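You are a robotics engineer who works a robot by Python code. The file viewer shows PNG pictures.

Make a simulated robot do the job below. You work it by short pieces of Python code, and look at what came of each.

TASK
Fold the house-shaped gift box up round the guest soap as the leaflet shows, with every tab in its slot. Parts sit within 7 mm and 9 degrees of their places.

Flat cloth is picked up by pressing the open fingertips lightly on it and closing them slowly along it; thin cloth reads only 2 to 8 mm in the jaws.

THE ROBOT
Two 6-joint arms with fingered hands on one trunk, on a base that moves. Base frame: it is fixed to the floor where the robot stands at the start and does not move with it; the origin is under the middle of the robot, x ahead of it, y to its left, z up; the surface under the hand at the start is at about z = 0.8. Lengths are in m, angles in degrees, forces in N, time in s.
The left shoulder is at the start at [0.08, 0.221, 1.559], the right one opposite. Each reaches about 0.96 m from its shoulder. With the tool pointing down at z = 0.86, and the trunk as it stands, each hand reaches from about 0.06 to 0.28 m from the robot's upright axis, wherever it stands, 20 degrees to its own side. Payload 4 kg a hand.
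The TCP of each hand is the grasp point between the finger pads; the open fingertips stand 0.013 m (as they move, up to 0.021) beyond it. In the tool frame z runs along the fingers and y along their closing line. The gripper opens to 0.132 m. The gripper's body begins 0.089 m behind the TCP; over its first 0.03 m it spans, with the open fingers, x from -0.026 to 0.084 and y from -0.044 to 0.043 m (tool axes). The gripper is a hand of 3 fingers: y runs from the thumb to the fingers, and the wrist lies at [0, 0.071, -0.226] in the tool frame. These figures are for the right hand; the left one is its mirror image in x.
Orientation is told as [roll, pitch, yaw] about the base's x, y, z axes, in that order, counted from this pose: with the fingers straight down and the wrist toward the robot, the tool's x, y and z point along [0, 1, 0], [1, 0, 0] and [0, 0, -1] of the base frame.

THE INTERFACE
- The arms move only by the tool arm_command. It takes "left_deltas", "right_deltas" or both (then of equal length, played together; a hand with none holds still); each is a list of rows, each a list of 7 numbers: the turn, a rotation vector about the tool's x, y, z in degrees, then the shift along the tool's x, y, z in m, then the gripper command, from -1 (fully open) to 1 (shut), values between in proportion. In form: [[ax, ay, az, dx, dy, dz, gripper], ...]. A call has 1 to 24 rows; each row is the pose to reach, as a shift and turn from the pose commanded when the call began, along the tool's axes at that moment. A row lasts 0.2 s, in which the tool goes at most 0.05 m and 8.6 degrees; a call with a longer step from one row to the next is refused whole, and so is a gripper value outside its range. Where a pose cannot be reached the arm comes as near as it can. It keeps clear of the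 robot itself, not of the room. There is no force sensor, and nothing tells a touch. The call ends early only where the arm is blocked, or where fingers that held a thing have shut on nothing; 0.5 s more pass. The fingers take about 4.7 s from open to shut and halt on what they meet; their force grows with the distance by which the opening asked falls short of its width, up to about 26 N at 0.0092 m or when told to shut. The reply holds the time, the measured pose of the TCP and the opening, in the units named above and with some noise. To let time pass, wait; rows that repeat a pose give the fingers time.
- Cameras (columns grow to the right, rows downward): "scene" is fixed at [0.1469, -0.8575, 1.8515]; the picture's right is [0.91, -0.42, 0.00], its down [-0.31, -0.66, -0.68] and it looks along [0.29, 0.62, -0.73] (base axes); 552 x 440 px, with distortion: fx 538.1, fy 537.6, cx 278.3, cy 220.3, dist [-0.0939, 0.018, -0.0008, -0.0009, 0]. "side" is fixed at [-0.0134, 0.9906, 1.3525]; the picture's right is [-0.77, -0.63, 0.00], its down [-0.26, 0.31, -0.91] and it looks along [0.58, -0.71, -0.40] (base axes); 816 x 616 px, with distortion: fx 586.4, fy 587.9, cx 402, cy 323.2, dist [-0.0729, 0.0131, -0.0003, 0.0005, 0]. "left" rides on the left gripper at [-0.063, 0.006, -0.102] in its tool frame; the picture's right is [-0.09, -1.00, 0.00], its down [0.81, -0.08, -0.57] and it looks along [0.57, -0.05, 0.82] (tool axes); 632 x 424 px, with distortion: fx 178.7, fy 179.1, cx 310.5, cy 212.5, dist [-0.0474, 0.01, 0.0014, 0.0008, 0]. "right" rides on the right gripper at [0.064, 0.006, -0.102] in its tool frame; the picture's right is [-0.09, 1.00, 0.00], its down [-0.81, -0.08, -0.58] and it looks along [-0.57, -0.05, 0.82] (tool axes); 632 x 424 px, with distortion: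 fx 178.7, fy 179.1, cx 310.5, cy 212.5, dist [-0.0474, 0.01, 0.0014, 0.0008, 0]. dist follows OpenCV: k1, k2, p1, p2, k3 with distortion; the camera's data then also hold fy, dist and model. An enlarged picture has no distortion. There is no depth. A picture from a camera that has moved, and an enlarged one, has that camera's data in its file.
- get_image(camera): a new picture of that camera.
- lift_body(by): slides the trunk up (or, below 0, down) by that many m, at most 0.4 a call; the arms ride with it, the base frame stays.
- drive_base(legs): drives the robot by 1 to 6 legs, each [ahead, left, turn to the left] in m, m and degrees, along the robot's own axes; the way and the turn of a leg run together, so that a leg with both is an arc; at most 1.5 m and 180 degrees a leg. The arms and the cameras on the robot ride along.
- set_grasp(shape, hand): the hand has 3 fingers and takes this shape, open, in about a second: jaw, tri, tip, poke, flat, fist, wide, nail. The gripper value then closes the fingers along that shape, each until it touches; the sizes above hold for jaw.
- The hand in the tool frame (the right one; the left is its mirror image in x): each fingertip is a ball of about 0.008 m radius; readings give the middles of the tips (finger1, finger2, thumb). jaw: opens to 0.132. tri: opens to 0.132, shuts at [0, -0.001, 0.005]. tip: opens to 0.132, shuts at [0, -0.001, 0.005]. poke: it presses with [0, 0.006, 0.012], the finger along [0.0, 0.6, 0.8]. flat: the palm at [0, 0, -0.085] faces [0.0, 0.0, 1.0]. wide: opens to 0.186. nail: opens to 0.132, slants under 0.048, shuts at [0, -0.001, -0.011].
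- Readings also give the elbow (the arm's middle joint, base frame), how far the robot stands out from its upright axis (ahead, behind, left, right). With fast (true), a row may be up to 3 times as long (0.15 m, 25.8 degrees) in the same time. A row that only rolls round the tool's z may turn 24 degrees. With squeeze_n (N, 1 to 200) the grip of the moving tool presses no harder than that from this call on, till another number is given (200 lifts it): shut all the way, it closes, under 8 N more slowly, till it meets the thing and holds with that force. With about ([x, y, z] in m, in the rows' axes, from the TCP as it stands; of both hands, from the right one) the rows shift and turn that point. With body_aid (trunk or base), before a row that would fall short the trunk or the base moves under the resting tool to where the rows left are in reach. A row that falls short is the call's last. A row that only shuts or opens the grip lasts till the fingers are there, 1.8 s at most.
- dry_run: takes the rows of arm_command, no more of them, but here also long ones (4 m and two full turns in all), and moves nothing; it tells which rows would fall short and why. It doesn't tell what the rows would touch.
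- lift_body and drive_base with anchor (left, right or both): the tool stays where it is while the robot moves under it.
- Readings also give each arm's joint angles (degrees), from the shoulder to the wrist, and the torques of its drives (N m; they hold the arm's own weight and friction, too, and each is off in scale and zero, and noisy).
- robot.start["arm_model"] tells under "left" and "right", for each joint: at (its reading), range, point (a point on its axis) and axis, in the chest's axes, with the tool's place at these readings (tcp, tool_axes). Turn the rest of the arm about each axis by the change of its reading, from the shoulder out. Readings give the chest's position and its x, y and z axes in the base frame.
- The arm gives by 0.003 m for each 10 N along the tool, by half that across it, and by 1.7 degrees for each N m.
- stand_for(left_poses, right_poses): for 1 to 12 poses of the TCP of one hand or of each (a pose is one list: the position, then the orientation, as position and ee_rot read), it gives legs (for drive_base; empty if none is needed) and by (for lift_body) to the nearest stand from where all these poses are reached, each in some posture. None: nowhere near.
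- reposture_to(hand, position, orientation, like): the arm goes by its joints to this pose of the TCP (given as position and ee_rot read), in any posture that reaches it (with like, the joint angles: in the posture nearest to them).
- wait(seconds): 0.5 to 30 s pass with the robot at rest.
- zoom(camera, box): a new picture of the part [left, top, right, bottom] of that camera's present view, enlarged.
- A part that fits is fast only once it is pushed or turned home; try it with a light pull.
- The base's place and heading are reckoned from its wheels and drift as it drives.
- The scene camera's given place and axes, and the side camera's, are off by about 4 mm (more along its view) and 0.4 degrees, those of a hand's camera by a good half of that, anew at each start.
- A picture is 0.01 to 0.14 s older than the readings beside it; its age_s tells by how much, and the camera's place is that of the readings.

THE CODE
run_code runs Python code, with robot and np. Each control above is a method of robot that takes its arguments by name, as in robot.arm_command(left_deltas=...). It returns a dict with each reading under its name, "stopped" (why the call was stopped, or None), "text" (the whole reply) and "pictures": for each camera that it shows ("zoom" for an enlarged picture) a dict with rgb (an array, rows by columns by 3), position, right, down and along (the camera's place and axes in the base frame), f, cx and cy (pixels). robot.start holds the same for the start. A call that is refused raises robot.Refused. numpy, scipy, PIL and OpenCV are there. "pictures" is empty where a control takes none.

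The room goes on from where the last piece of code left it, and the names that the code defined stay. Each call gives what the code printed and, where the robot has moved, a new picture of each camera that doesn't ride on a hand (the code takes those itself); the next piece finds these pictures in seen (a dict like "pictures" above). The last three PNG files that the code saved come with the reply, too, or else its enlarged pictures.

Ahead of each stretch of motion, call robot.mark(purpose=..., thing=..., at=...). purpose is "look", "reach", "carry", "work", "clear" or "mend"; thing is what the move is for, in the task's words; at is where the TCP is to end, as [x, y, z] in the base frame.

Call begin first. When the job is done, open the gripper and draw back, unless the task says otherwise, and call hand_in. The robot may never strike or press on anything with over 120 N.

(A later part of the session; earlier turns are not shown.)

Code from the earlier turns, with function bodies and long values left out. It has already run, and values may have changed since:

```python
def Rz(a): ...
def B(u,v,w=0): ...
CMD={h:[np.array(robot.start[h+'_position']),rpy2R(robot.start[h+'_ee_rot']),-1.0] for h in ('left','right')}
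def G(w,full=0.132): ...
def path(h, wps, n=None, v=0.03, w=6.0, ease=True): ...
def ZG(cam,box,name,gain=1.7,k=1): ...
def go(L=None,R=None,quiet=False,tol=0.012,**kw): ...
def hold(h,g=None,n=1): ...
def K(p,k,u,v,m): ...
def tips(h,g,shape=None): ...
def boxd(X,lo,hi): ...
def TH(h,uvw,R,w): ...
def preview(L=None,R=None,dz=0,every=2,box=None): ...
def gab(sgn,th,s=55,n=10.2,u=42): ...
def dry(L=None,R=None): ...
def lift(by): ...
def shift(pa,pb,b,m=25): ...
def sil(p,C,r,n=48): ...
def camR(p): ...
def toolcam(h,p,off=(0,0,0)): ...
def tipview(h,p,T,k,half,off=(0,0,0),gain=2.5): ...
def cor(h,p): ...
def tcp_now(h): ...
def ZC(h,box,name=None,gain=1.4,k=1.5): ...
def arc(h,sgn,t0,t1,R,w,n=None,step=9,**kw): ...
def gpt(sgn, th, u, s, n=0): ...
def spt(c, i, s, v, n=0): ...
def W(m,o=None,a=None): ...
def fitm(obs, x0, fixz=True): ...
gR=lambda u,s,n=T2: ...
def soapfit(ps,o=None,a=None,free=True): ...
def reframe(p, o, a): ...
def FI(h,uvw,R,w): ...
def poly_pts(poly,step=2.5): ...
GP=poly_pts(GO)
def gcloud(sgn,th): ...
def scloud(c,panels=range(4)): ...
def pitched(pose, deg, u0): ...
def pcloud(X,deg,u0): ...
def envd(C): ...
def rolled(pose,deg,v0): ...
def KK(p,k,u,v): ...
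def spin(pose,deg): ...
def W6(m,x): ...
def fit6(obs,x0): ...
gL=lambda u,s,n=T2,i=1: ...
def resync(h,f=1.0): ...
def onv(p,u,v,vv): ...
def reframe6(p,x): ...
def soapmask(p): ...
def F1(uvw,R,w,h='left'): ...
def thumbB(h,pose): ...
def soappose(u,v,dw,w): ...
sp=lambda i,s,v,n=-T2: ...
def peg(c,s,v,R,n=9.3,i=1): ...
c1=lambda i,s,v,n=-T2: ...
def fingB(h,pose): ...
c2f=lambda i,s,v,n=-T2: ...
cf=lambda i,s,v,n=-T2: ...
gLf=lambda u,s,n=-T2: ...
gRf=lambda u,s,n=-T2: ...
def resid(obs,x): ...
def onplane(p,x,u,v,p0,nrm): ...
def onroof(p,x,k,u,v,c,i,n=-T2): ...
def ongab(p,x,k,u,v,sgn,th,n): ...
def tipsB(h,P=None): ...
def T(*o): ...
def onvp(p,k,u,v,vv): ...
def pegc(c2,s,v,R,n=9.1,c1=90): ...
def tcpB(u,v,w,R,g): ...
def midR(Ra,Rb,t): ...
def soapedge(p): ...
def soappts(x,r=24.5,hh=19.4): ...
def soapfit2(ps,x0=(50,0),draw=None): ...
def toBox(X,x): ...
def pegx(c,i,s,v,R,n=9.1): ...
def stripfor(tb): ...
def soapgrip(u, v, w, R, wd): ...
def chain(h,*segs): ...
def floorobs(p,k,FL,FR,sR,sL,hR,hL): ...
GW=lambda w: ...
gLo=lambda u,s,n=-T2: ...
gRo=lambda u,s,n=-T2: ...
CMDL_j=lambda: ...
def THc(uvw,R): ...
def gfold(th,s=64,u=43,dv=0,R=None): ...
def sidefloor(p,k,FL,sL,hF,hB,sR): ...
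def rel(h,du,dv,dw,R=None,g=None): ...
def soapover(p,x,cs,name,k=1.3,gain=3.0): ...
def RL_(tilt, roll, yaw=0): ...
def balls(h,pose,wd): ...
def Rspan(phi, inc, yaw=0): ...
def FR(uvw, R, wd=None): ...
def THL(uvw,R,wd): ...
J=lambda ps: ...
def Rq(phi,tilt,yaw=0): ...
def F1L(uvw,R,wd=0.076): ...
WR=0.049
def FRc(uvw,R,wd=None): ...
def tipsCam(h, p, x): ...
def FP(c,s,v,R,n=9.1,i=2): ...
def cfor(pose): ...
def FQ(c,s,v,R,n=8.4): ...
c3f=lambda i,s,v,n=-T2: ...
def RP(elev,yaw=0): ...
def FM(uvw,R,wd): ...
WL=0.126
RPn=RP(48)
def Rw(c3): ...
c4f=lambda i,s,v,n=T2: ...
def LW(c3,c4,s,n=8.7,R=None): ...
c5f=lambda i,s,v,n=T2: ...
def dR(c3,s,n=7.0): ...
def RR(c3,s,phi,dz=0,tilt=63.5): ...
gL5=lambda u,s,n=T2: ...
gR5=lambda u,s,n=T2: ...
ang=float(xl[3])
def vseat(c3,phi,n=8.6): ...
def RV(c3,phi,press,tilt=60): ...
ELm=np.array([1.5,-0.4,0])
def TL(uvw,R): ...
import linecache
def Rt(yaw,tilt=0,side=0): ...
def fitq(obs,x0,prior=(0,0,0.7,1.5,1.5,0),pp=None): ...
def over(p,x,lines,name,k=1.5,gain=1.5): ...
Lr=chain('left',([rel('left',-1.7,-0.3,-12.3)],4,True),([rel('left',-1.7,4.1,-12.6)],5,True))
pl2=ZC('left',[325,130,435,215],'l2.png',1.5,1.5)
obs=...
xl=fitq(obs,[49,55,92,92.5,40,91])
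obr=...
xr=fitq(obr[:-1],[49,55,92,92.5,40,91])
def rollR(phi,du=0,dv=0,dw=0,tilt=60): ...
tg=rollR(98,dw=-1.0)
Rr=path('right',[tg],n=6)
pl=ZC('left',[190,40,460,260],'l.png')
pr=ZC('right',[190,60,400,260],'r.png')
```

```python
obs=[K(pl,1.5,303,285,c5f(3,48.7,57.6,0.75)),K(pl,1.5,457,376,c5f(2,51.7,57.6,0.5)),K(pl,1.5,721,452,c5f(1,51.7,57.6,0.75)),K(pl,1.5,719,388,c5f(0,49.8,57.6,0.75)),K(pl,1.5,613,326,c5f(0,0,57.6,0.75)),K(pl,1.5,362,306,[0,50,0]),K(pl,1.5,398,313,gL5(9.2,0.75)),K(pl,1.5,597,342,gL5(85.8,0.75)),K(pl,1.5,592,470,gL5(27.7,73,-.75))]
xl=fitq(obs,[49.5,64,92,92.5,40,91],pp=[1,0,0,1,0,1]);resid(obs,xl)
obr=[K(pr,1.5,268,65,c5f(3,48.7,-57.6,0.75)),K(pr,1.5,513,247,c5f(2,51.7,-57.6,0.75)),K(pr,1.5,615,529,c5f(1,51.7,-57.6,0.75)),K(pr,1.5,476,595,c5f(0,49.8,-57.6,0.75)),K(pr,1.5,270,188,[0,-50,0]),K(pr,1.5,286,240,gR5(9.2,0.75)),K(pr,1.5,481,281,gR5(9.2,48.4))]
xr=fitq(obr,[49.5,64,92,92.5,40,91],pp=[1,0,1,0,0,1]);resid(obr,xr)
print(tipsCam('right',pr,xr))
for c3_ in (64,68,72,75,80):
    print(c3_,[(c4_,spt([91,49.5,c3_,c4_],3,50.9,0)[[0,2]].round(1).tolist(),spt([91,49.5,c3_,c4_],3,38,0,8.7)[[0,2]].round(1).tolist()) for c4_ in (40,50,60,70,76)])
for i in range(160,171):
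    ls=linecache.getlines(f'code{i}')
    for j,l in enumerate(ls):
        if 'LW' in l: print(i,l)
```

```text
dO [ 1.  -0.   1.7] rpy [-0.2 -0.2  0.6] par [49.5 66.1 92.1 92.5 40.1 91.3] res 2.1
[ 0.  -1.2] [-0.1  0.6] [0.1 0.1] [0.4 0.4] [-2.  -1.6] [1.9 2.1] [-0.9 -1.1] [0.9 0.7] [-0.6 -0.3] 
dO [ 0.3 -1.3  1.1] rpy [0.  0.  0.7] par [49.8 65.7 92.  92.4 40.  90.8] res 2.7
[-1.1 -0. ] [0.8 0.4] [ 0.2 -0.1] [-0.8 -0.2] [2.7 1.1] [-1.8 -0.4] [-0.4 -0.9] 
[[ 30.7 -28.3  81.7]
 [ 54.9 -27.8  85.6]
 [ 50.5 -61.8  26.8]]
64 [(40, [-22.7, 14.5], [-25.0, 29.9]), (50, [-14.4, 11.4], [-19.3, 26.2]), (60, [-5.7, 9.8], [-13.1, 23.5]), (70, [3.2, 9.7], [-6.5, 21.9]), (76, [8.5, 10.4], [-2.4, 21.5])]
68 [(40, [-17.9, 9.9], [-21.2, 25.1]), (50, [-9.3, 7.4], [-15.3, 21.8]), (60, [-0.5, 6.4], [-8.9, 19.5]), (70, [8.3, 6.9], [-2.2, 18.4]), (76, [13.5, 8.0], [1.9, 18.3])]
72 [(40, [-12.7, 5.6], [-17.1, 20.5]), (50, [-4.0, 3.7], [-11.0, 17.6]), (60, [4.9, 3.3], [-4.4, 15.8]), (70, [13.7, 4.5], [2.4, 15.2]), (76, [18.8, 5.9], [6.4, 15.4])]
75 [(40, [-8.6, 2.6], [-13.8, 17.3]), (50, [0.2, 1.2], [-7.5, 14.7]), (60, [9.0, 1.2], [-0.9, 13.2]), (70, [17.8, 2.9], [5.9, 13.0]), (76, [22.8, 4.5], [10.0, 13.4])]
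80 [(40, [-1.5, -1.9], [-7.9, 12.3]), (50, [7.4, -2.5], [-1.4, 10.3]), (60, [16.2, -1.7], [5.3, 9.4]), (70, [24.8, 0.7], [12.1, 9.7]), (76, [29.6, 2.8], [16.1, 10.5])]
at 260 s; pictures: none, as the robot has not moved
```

```python
O=B(0.8,-0.3,0);ang=ang+0.3
def LW(c3,c4,s,press=0,v=1.0): return FM(spt([91,49.5,c3,c4],3,s,v,8.7-press)-ELm,RPn,WL)
l1=rel('left',1.5,-2.5,8)
l2=LW(69,40,38,-5)
wp=[LW(69,41,38,0),LW(69.5,50,36.3,0.6),LW(70,58,34.6,1.0),LW(70,65.5,33.2,1.4)]
Lr=chain('left',([l1,l2],9,True),(wp,9,True))
tg=rollR(101,dw=0.3)
Rr=path('right',[tg],n=4);Rr=Rr+[Rr[-1]]*(len(Lr)-len(Rr))
preview(J(Lr),Rr,box=W(np.r_[scloud([91,49.5,69,40]),gcloud(1,92),gcloud(-1,92.5)]),every=1)
for p in Lr: print(balls('left',p,WL).tolist())
dry(Lr,Rr)
```

```text
0 L[ 103.  -30.  -39. -142.] e0 R[108.  17. -80. -76.] e0 LR(53, thumb, fing) L((15.1), fing, counter) R((15.5), thumb, counter) sign112 boxL((0.8), thumb) boxR((-4.9), fing)
1 L[ 103.  -31.  -38. -140.] e0 R[108.  17. -79. -77.] e0 LR(51, thumb, fing) L((19.7), fing, counter) R((15.6), thumb, counter) sign112 boxL((9.5), thumb) boxR((-5.1), fing)
2 L[ 103.  -36.  -36. -137.] e0 R[108.  17. -78. -77.] e0 LR(48, thumb, fing) L((21.6), fing, counter) R((15.6), thumb, counter) sign112 boxL((19.1), thumb) boxR((-5.4), fing)
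3 L[ 103.  -40.  -33. -134.] e0 R[108.  17. -77. -77.] e0 LR(46, thumb, fing) L((22.6), fing, counter) R((15.7), thumb, counter) sign112 boxL((24.7), fing) boxR((-5.5), fing)
4 L[ 103.  -46.  -30. -129.] e0 R[108.  17. -77. -77.] e0 LR(45, thumb, fing) L((22.8), fing, counter) R((15.7), thumb, counter) sign112 boxL((20.6), fing) boxR((-5.5), fing)
5 L[ 102.  -53.  -28. -123.] e0 R[108.  17. -77. -77.] e0 LR(44, thumb, fing) L((22.3), fing, counter) R((15.7), thumb, counter) sign112 boxL((16.3), fing) boxR((-5.5), fing)
6 L[ 101.  -61.  -25. -116.] e0 R[108.  17. -77. -77.] e0 LR(43, thumb, fing) L((20.9), fing, counter) R((15.7), thumb, counter) sign112 boxL((11.6), fing) boxR((-5.5), fing)
7 L[ 100.  -69.  -24. -108.] e0 R[108.  17. -77. -77.] e0 LR(43, thumb, fing) L((19.3), fing, counter) R((15.7), thumb, counter) sign112 boxL((7.5), fing) boxR((-5.5), fing)
8 L[ 100.  -73.  -23. -105.] e0 R[108.  17. -77. -77.] e0 LR(43, thumb, fing) L((18.7), fing, counter) R((15.7), thumb, counter) sign112 boxL((6.1), fing) boxR((-5.5), fing)
9 L[  99.  -73.  -23. -105.] e0 R[108.  17. -77. -77.] e0 LR(43, thumb, fing) L((18.3), fing, counter) R((15.7), thumb, counter) sign112 boxL((5.2), fing) boxR((-5.5), fing)
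10 L[  99.  -73.  -23. -105.] e0 R[108.  17. -77. -77.] e0 LR(43, thumb, fing) L((17.2), fing, counter) R((15.7), thumb, counter) sign112 boxL((2.5), fing) boxR((-5.5), fing)
11 L[  98.  -73.  -23. -105.] e0 R[108.  17. -77. -77.] e0 LR(44, thumb, fing) L((16.2), fing, counter) R((15.7), thumb, counter) sign112 boxL((-0.7), fing) boxR((-5.5), fing)
12 L[  98.  -73.  -23. -105.] e0 R[108.  17. -77. -77.] e0 LR(44, thumb, fing) L((15.2), fing, counter) R((15.7), thumb, counter) sign112 boxL((-3.9), fing) boxR((-5.5), fing)
13 L[  97.  -73.  -22. -105.] e0 R[108.  17. -77. -77.] e0 LR(45, thumb, fing) L((14.7), fing, counter) R((15.7), thumb, counter) sign112 boxL((-7.1), fing) boxR((-5.5), fing)
14 L[  97.  -73.  -22. -105.] e0 R[108.  17. -77. -77.] e0 LR(45, fingm, fing) L((14.4), fing, counter) R((15.7), thumb, counter) sign112 boxL((-7.5), fing) boxR((-5.5), fing)
15 L[  96.  -73.  -22. -105.] e0 R[108.  17. -77. -77.] e0 LR(42, fingm, fing) L((14.4), fing, counter) R((15.7), thumb, counter) sign112 boxL((-7.6), fing) boxR((-5.5), fing)
16 L[  96.  -73.  -22. -105.] e0 R[108.  17. -77. -77.] e0 LR(40, fingm, fing) L((14.7), fing, counter) R((15.7), thumb, counter) sign112 boxL((-7.7), fing) boxR((-5.5), fing)
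17 L[  96.  -73.  -22. -105.] e0 R[108.  17. -77. -77.] e0 LR(39, fingm, fing) L((14.9), fing, counter) R((15.7), thumb, counter) sign112 boxL((-7.5), fing) boxR((-5.5), fing)
[[-58.6, 28.3, 22.1], [-54.8, 4.7, 23.7], [73.2, 40.6, 76.4]]
[[-55.4, 25.6, 26.7], [-51.9, 1.9, 28.2], [74.7, 36.3, 85.0]]
[[-51.0, 22.9, 28.6], [-47.9, -0.8, 29.9], [76.1, 30.8, 93.7]]
[[-46.4, 20.5, 29.6], [-43.8, -3.3, 30.7], [77.2, 25.5, 101.3]]
[[-41.8, 18.3, 29.8], [-39.5, -5.6, 30.7], [78.1, 20.4, 107.9]]
[[-37.0, 16.3, 29.3], [-35.1, -7.6, 29.9], [78.6, 15.5, 113.4]]
[[-32.2, 14.7, 27.9], [-30.7, -9.2, 28.3], [78.8, 10.9, 117.9]]
[[-28.3, 13.7, 26.3], [-27.1, -10.3, 26.4], [78.8, 7.5, 120.9]]
[[-27.0, 13.4, 25.7], [-25.8, -10.6, 25.7], [78.7, 6.4, 121.8]]
[[-26.1, 13.4, 25.3], [-25.0, -10.6, 25.3], [79.5, 6.4, 121.4]]
[[-23.7, 13.4, 24.2], [-22.5, -10.6, 24.2], [82.0, 6.4, 120.3]]
[[-20.6, 13.4, 23.2], [-19.5, -10.6, 23.2], [85.1, 6.4, 119.3]]
[[-17.4, 13.4, 22.2], [-16.3, -10.6, 22.2], [88.2, 6.4, 118.3]]
[[-14.2, 13.4, 21.7], [-13.1, -10.6, 21.7], [91.4, 6.4, 117.8]]
[[-11.0, 13.4, 21.4], [-9.9, -10.6, 21.4], [94.7, 6.4, 117.5]]
[[-7.7, 13.4, 21.4], [-6.6, -10.6, 21.4], [98.0, 6.4, 117.4]]
[[-5.1, 13.4, 21.7], [-3.9, -10.6, 21.7], [100.6, 6.4, 117.8]]
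[[-4.2, 13.4, 21.9], [-3.0, -10.6, 21.9], [101.5, 6.4, 118.0]]
at 260 s; pictures: scene, side
```

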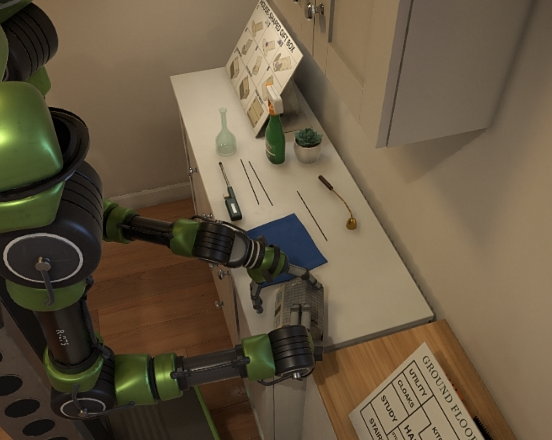

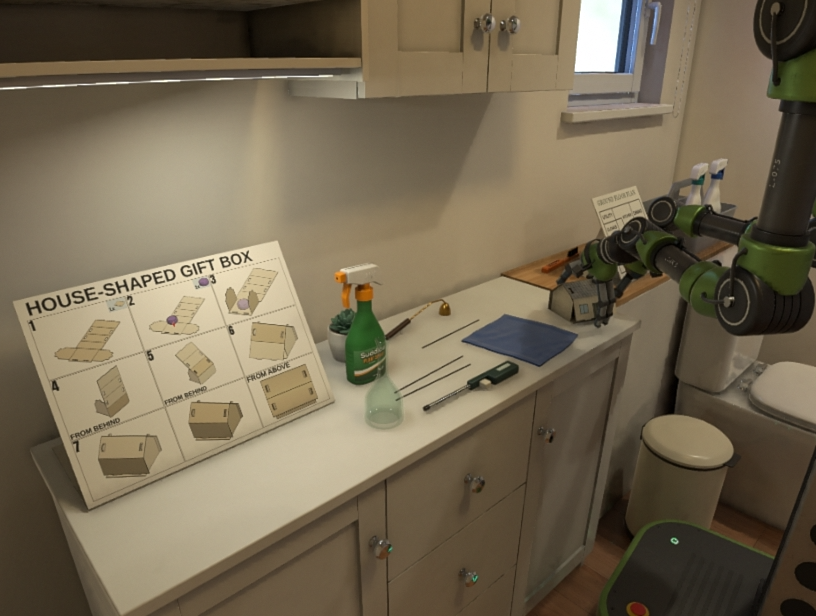

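```python
robot.mark(purpose='work',thing='front wall of the gift box',at=list(map(float,Lr[-1][0])))
r=go(Lr,Rr)
print(tipsB('left'),tipsB('right'))
ps=ZG('side',[540,265,630,335],'s.png',1.9,1.3)
pl=ZC('left',[170,40,440,260],'l.png')
pr=ZC('right',[190,60,400,260],'r.png')
```

```text
NOTE ["left joints allow a turn about the tool's z of: [10.0, -320.0]", "right joints allow a turn about the tool's z of: [80.0, -70.0]"]
left [0.4828, -0.2738, 0.8756] [0.0, 42.0, 153.7] w 0.1253 err mm [ 0.4  0.5 -0.3] deg 0.0 
   q [-48.0, -8.1, 0.0, 96.3, -73.3, -22.4, -104.8] tq [1.4, 6.02, -0.98, 6.79, -0.4, 0.45, 0.1] 
   tips [[-0.0121, 0.0715, 0.0046], [0.0117, 0.0714, 0.0048], [0.0003, -0.0722, 0.0039]]
right [0.4581, -0.3221, 0.8604] [-21.3, -58.8, 79.1] w 0.0482 err mm [1.  0.  4.4] deg 0.62 
   q [13.2, -16.0, 0.0, 108.9, 17.1, -77.3, -77.3] tq [0.08, 1.25, -1.0, 5.64, -0.67, -0.28, -0.13] 
   tips [[0.0116, 0.0318, 0.0045], [-0.0124, 0.0323, 0.0054], [-0.0002, -0.0335, 0.0037]]
t 264.5 stopped None chest [0.0001, -0.1634, 1.4225]
[[ -4.7  14.1  21.5]
 [ -3.4  -9.7  21.5]
 [102.1   6.7 118.2]] [[ 31.6 -30.2  80.4]
 [ 55.2 -29.3  85. ]
 [ 53.6 -63.2  27.2]]
at 265 s; pictures: scene, side, s.png, l.png, r.png
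```

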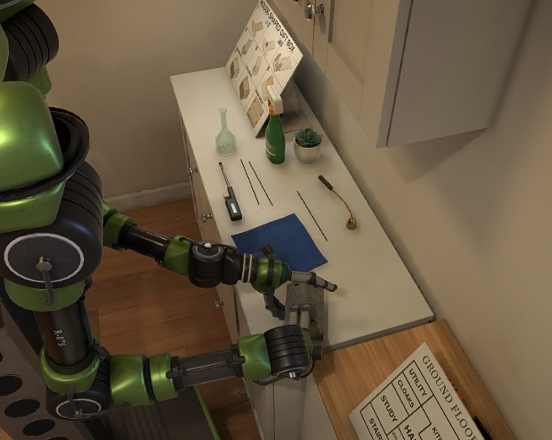

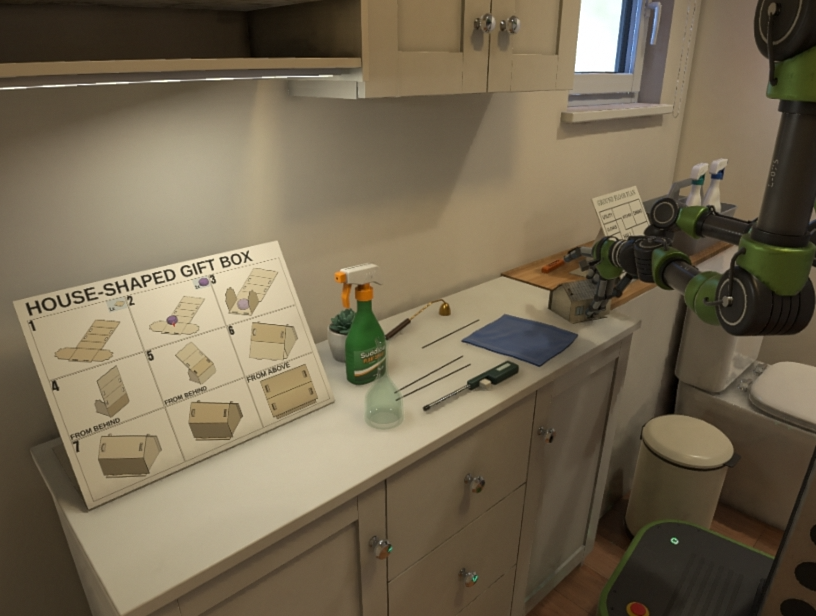

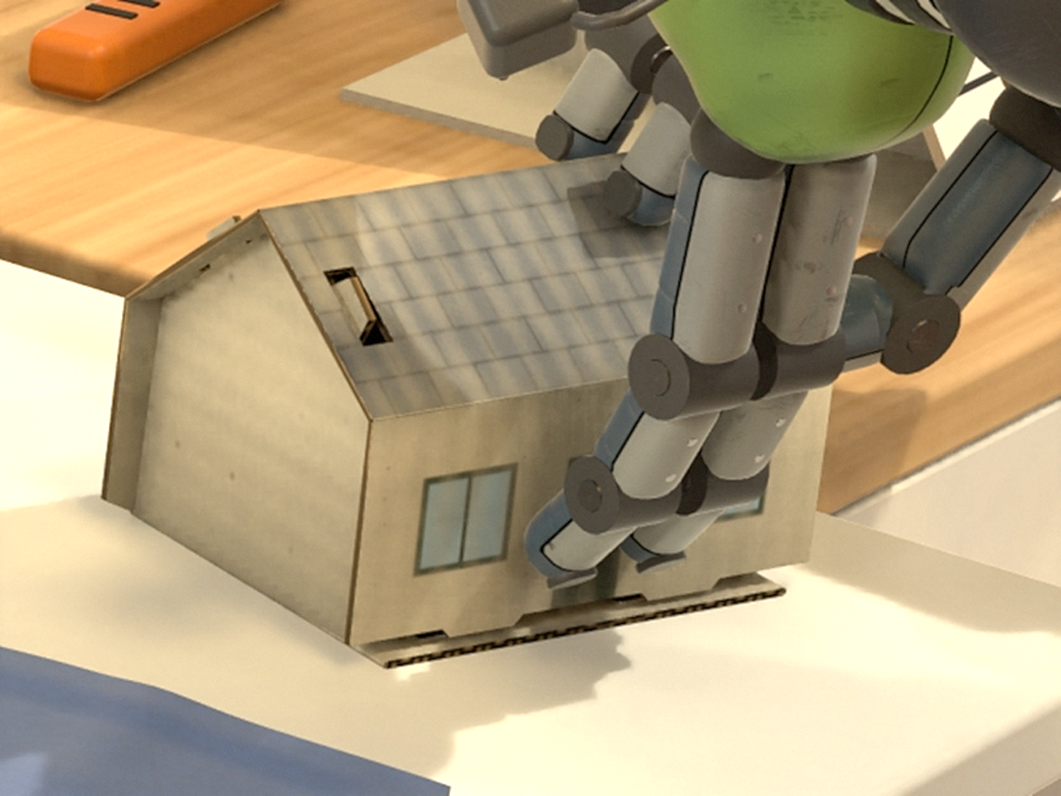

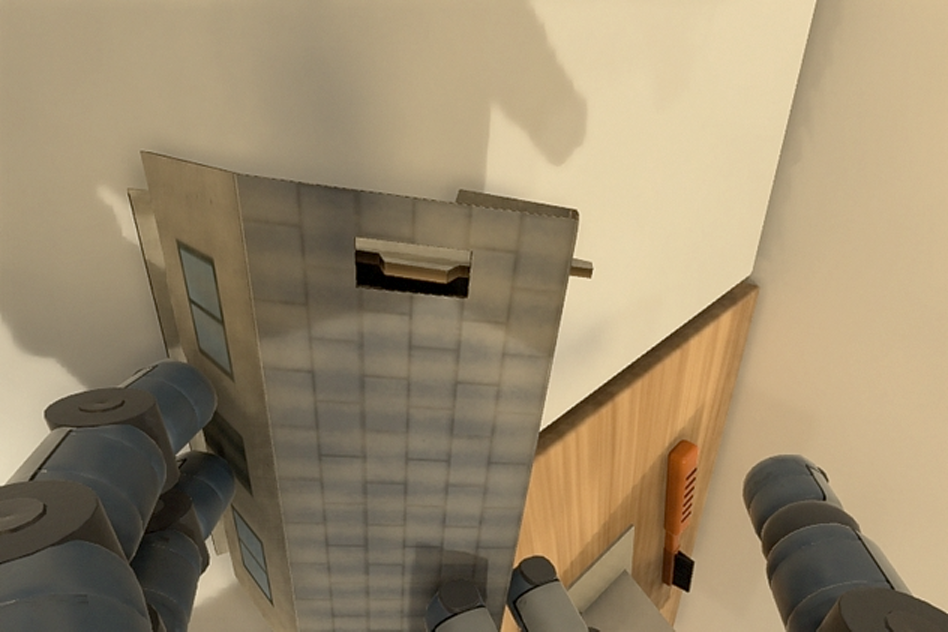

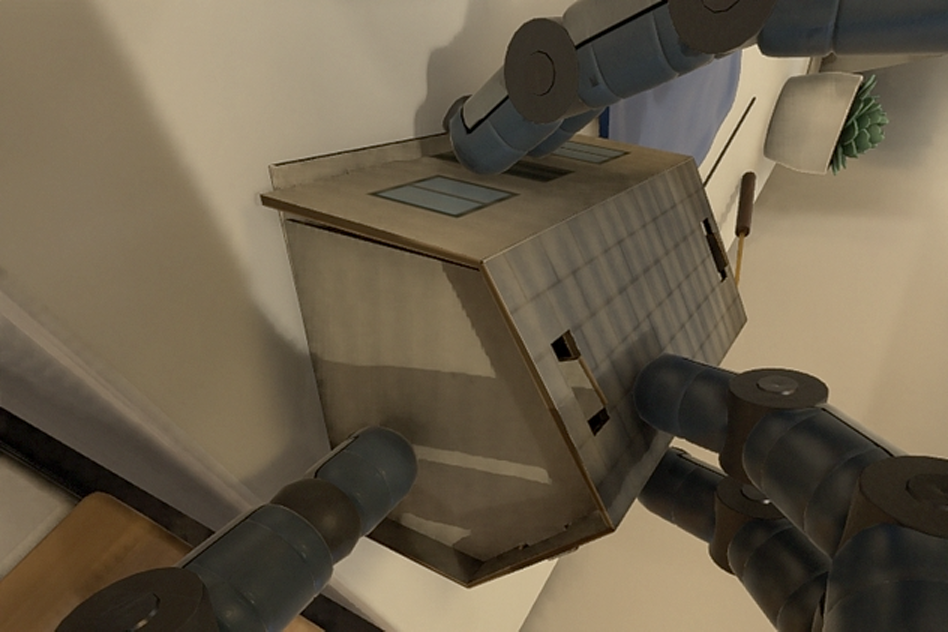

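```python
obr=[K(pr,1.5,261,194,c5f(3,48.7,-57.6,0.75)),K(pr,1.5,484,260,c5f(2,51.7,-57.6,0.75)),K(pr,1.5,616,529,c5f(1,51.7,-57.6,0.75)),K(pr,1.5,469,587,c5f(0,49.8,-57.6,0.75)),K(pr,1.5,273,164,[0,-50,0]),K(pr,1.5,287,219,gR5(9.2,0.75))]
xr=fitq(obr,[49.5,75,92,92.5,55,91],pp=[1,0,1,1,0,1]);resid(obr,xr)
print(spt([xr[11],xr[6],xr[7],xr[10]],3,50.9,0))
ps2=ZG('side',[566,305,612,330],'s2.png',1.9,1.3)
pr2=ZC('right',[240,90,310,140],'r2.png',1.6)
```

```text
dO [ 0.2 -1.9  0.7] rpy [ 0.2 -0.4  0.4] par [49.6 75.5 92.  92.6 53.4 90.5] res 2.0
[-0.5  0.1] [ 0.3 -0. ] [0.  0.1] [ 0.  -0.4] [1.9 0.9] [-2.  -0.9] 
[3.8899 0.     1.2687]
at 265 s; pictures: s2.png, r2.png
```

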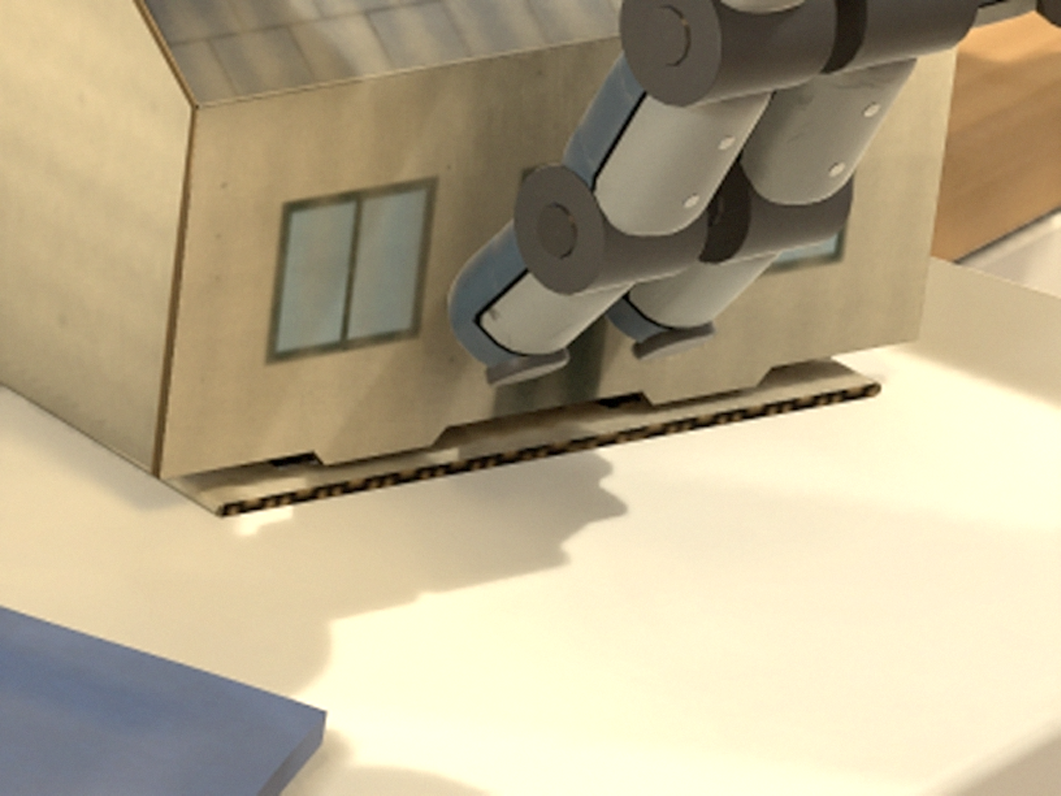

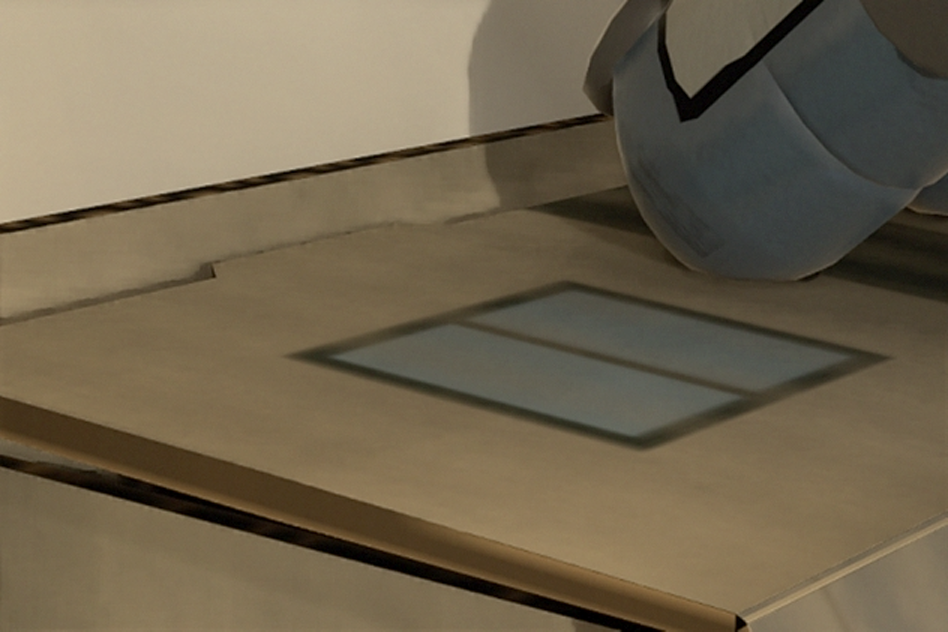

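```python
Lr=chain('left',([rel('left',4.0,0,-0.2),rel('left',4.6,0,-3.0)],8,True))
tg=rollR(105,dw=-2.5)
Rr=hold('right',n=3)+path('right',[tg],n=5)
robot.mark(purpose='work',thing='front wall of the gift box',at=list(map(float,Lr[-1][0])))
r=go(Lr,Rr)
print(tipsB('left'),tipsB('right'))
ps=ZG('side',[540,265,630,335],'s.png',1.9,1.3)
ps2=ZG('side',[566,305,612,330],'s2.png',1.9,1.3)
pr=ZC('right',[190,60,400,260],'r.png')
```

```text
NOTE ["left joints allow a turn about the tool's z of: [10.0, -320.0]", "right joints allow a turn about the tool's z of: [260.0, -60.0]"]
left [0.4829, -0.277, 0.8744] [0.0, 41.8, 153.7] w 0.1255 err mm [-3.5 -0.5  1.5] deg 0.2 
   q [-47.9, -7.3, 0.0, 95.5, -72.7, -22.3, -105.3] tq [0.87, 5.81, -1.04, 7.03, -0.39, 0.46, 0.11] 
   tips [[-0.0116, 0.0703, 0.0058], [0.0117, 0.0711, 0.0054], [0.0003, -0.0722, 0.0039]]
right [0.4597, -0.3226, 0.8593] [-28.3, -57.7, 84.9] w 0.0502 err mm [0.9 0.5 6.2] deg 0.99 
   q [13.0, -17.3, 0.0, 109.1, 16.6, -72.4, -78.4] tq [-0.63, -2.21, -1.09, 3.53, -1.03, -1.13, -0.53] 
   tips [[0.012, 0.0335, 0.0049], [-0.0118, 0.0339, 0.0048], [-0.0002, -0.0335, 0.0037]]
t 266.8 stopped None chest [-0.0004, -0.1632, 1.4225]
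[[ -1.5  10.9  20.4]
 [ -1.3 -12.4  20.2]
 [103.9   3.9 116.8]] [[ 31.1 -28.8  79.5]
 [ 54.  -28.9  85.9]
 [ 57.3 -62.7  26.5]]
at 267 s; pictures: scene, side, s.png, s2.png, r.png
```

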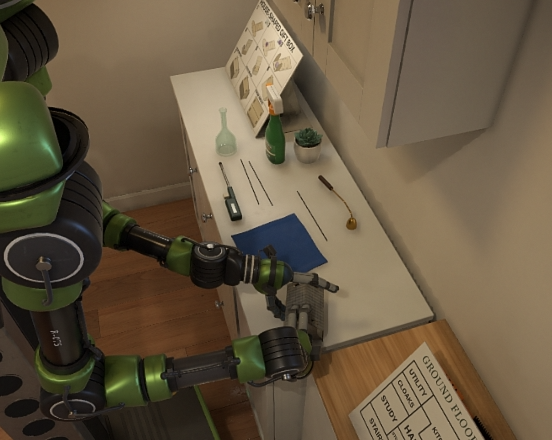

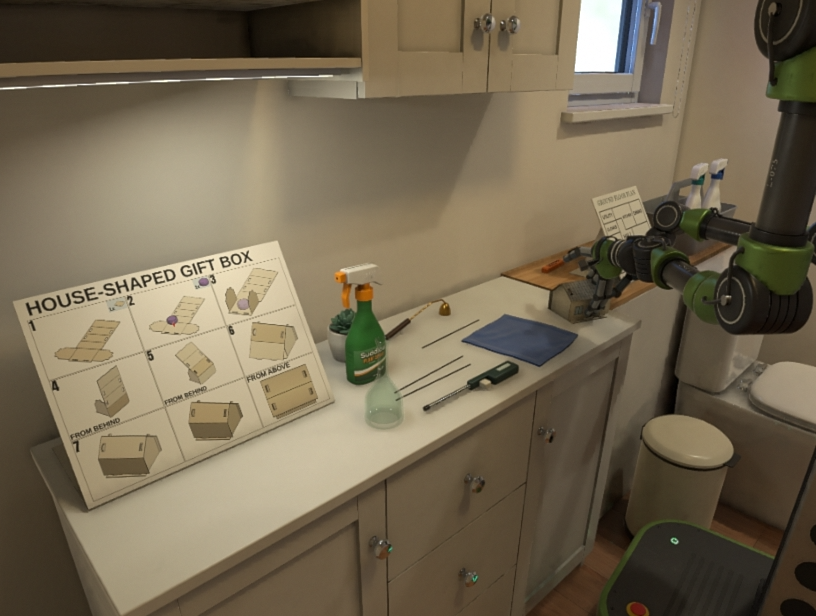

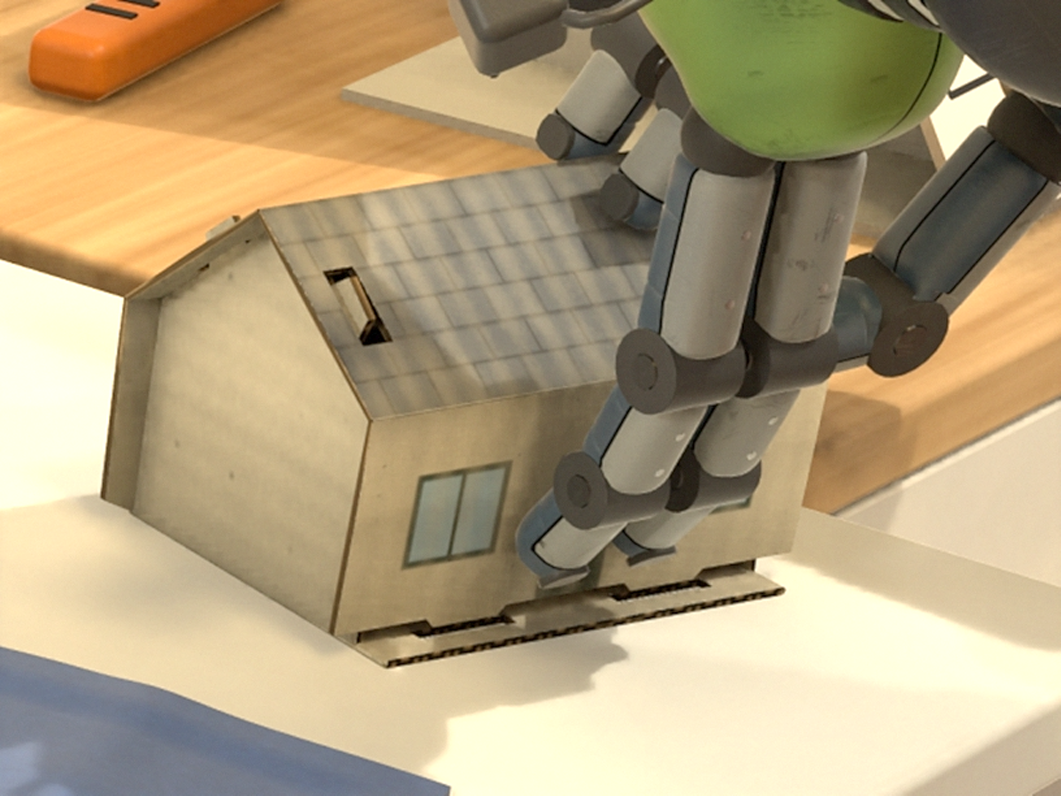

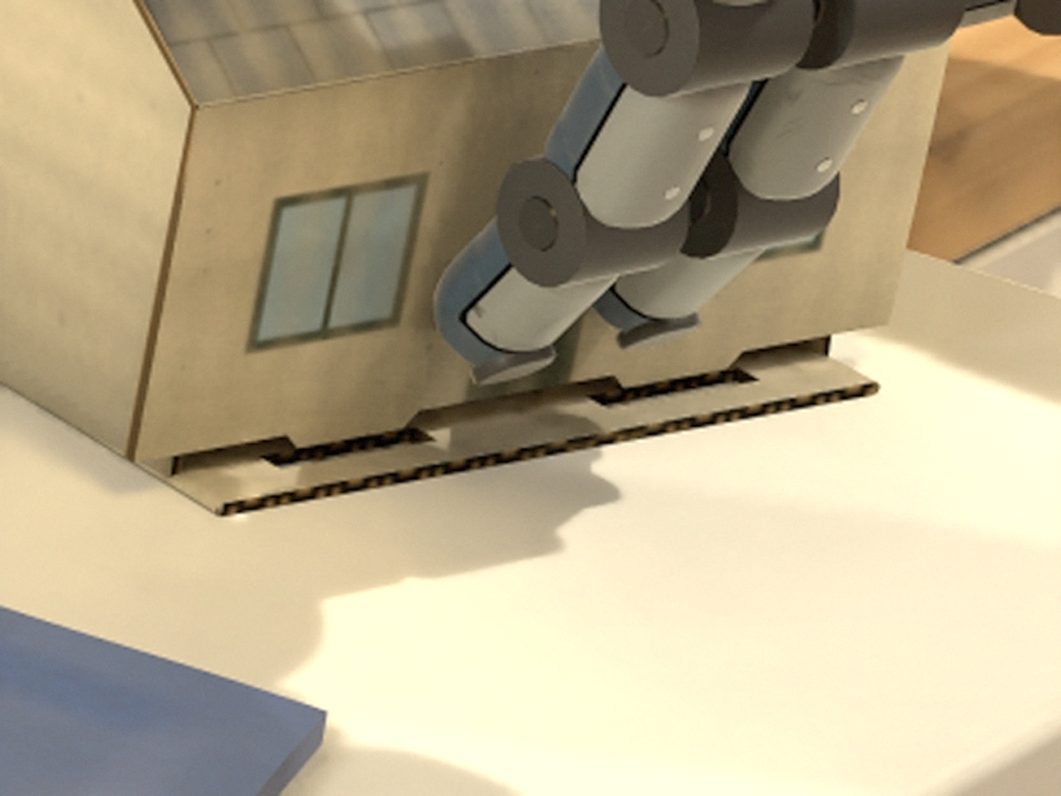

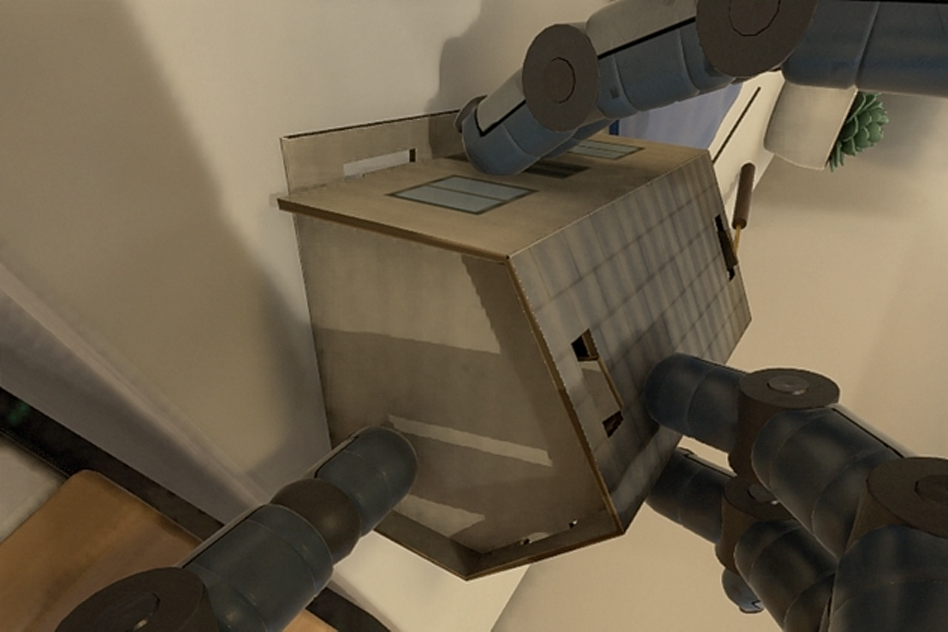

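```python
pr2=ZC('right',[280,130,360,250],'r2.png',2.2,1.6)
ps3=ZG('side',[550,278,582,304],'s3.png',1.9,1.3)
pl2=ZC('left',[245,90,365,170],'l2.png',1.7,1.6)
```

```text
at 267 s; pictures: r2.png, s3.png, l2.png
```

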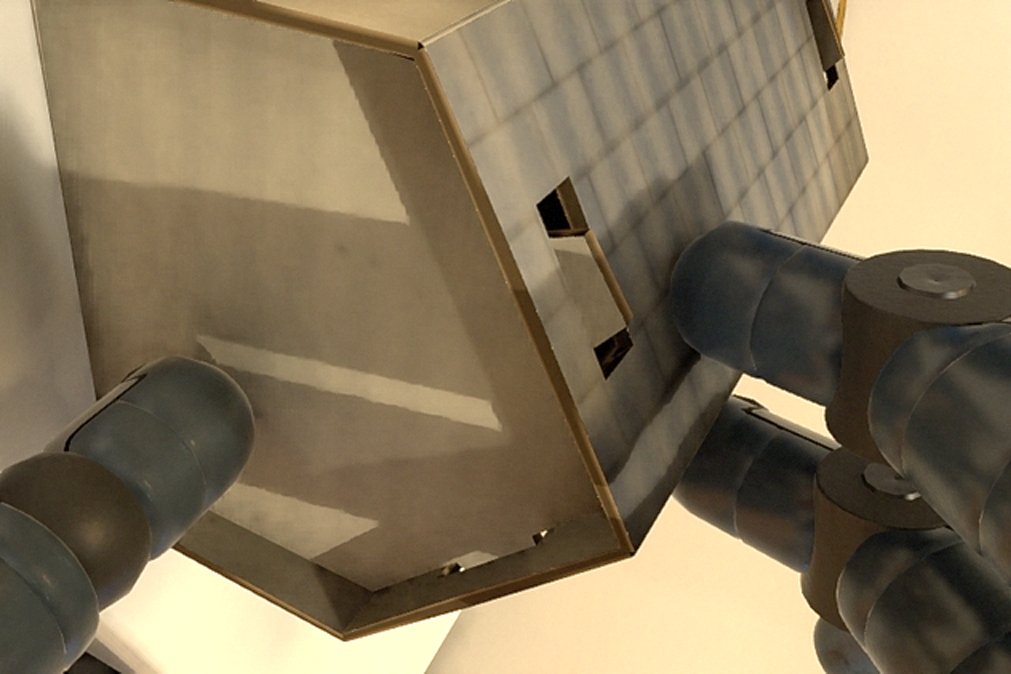

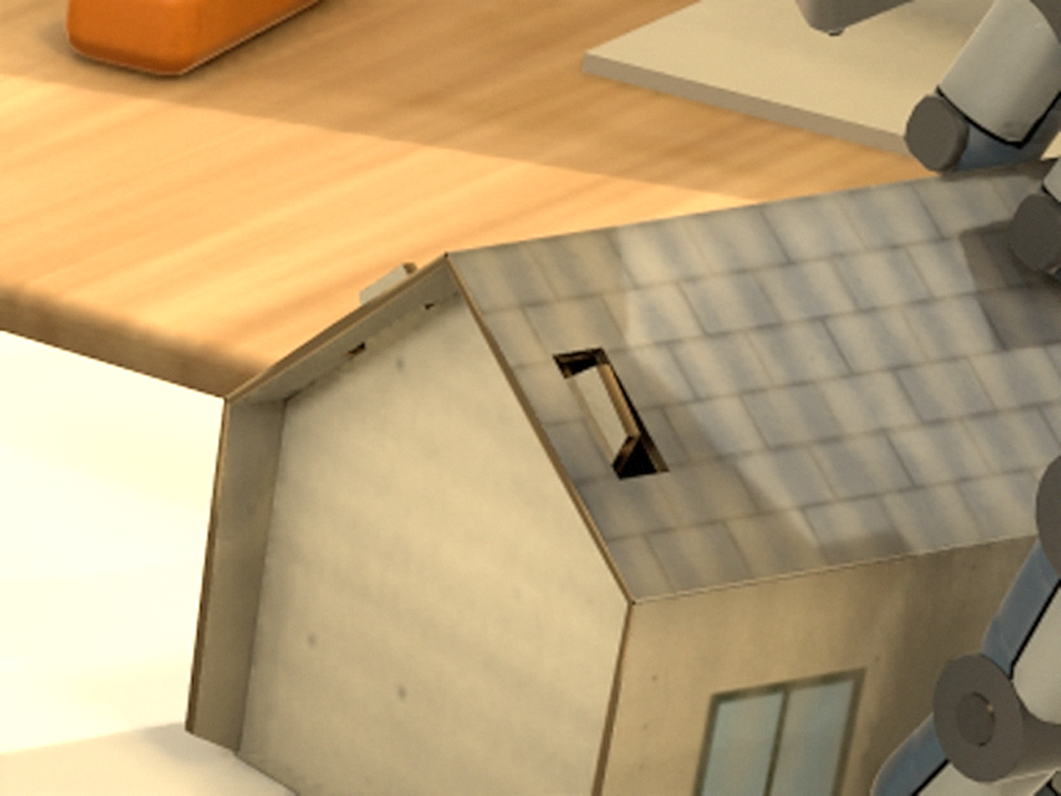

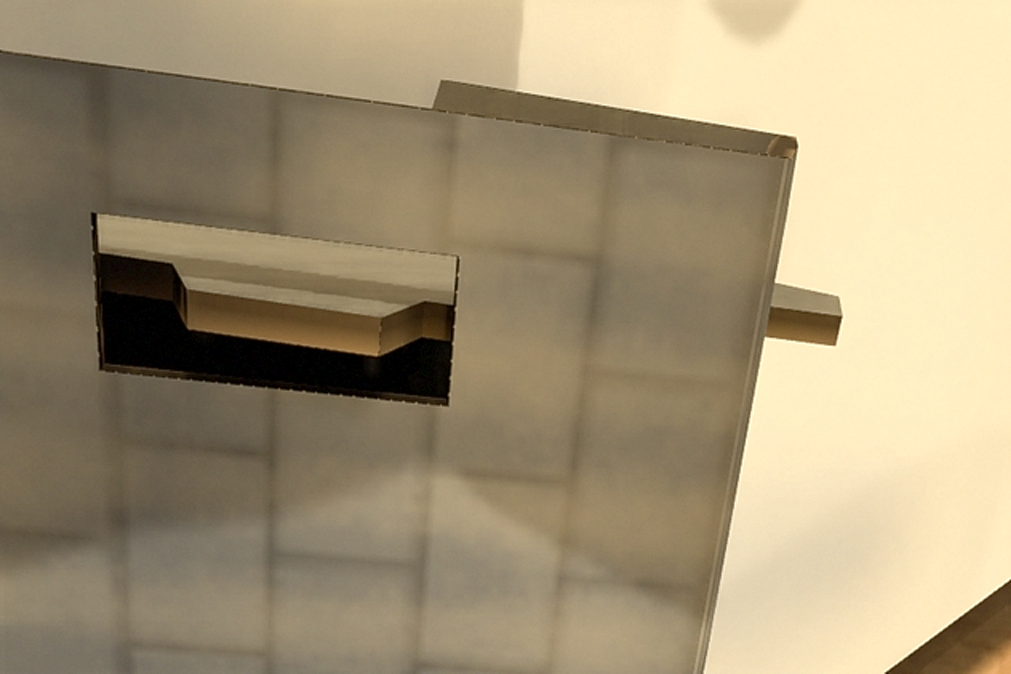

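```python
Lr=path('left',[rel('left',1.3,0,-5.0)],n=6)
tg=rollR(105.5,dw=-1.5)
Rr=path('right',[tg],n=6)
robot.mark(purpose='work',thing='front wall tabs into the floor slots',at=list(map(float,Lr[-1][0])))
r=go(Lr,Rr,tol=0.015)
print(tipsB('left'),tipsB('right'))
ps=ZG('side',[540,265,630,335],'s.png',1.9,1.3)
ps2=ZG('side',[566,305,612,330],'s2.png',1.9,1.3)
pr=ZC('right',[190,60,400,260],'r.png')
```

```text
NOTE ["left joints allow a turn about the tool's z of: [10.0, -320.0]", "right joints allow a turn about the tool's z of: [260.0, -60.0]"]
left [0.4853, -0.2773, 0.8707] [0.3, 41.7, 153.8] w 0.1249 err mm [-2.3 -0.2  2.8] deg 0.39 
   q [-47.6, -7.0, 0.0, 94.4, -73.9, -21.9, -103.9] tq [1.37, 6.11, -0.9, 6.44, -0.49, 0.23, 0.04] 
   tips [[-0.0119, 0.0711, 0.0045], [0.0117, 0.0711, 0.0054], [0.0003, -0.0722, 0.0039]]
right [0.4601, -0.3229, 0.8598] [-29.2, -57.3, 85.8] w 0.0492 err mm [1.1 0.3 8.3] deg 0.77 
   q [12.9, -17.4, 0.0, 109.1, 16.5, -72.0, -78.7] tq [-0.19, -2.61, -0.91, 1.74, -1.99, -1.27, -0.54] 
   tips [[0.0117, 0.0332, 0.0045], [-0.0119, 0.0324, 0.0048], [-0.0002, -0.0335, 0.0037]]
t 268.7 stopped None chest [-0.0, -0.1619, 1.422]
[[ -0.8  11.9  17.2]
 [  0.9 -11.6  16.6]
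 [106.2   4.9 113. ]] [[ 31.6 -29.3  79.7]
 [ 54.6 -29.6  85.1]
 [ 58.1 -62.8  27.1]]
at 269 s; pictures: scene, side, s.png, s2.png, r.png
```

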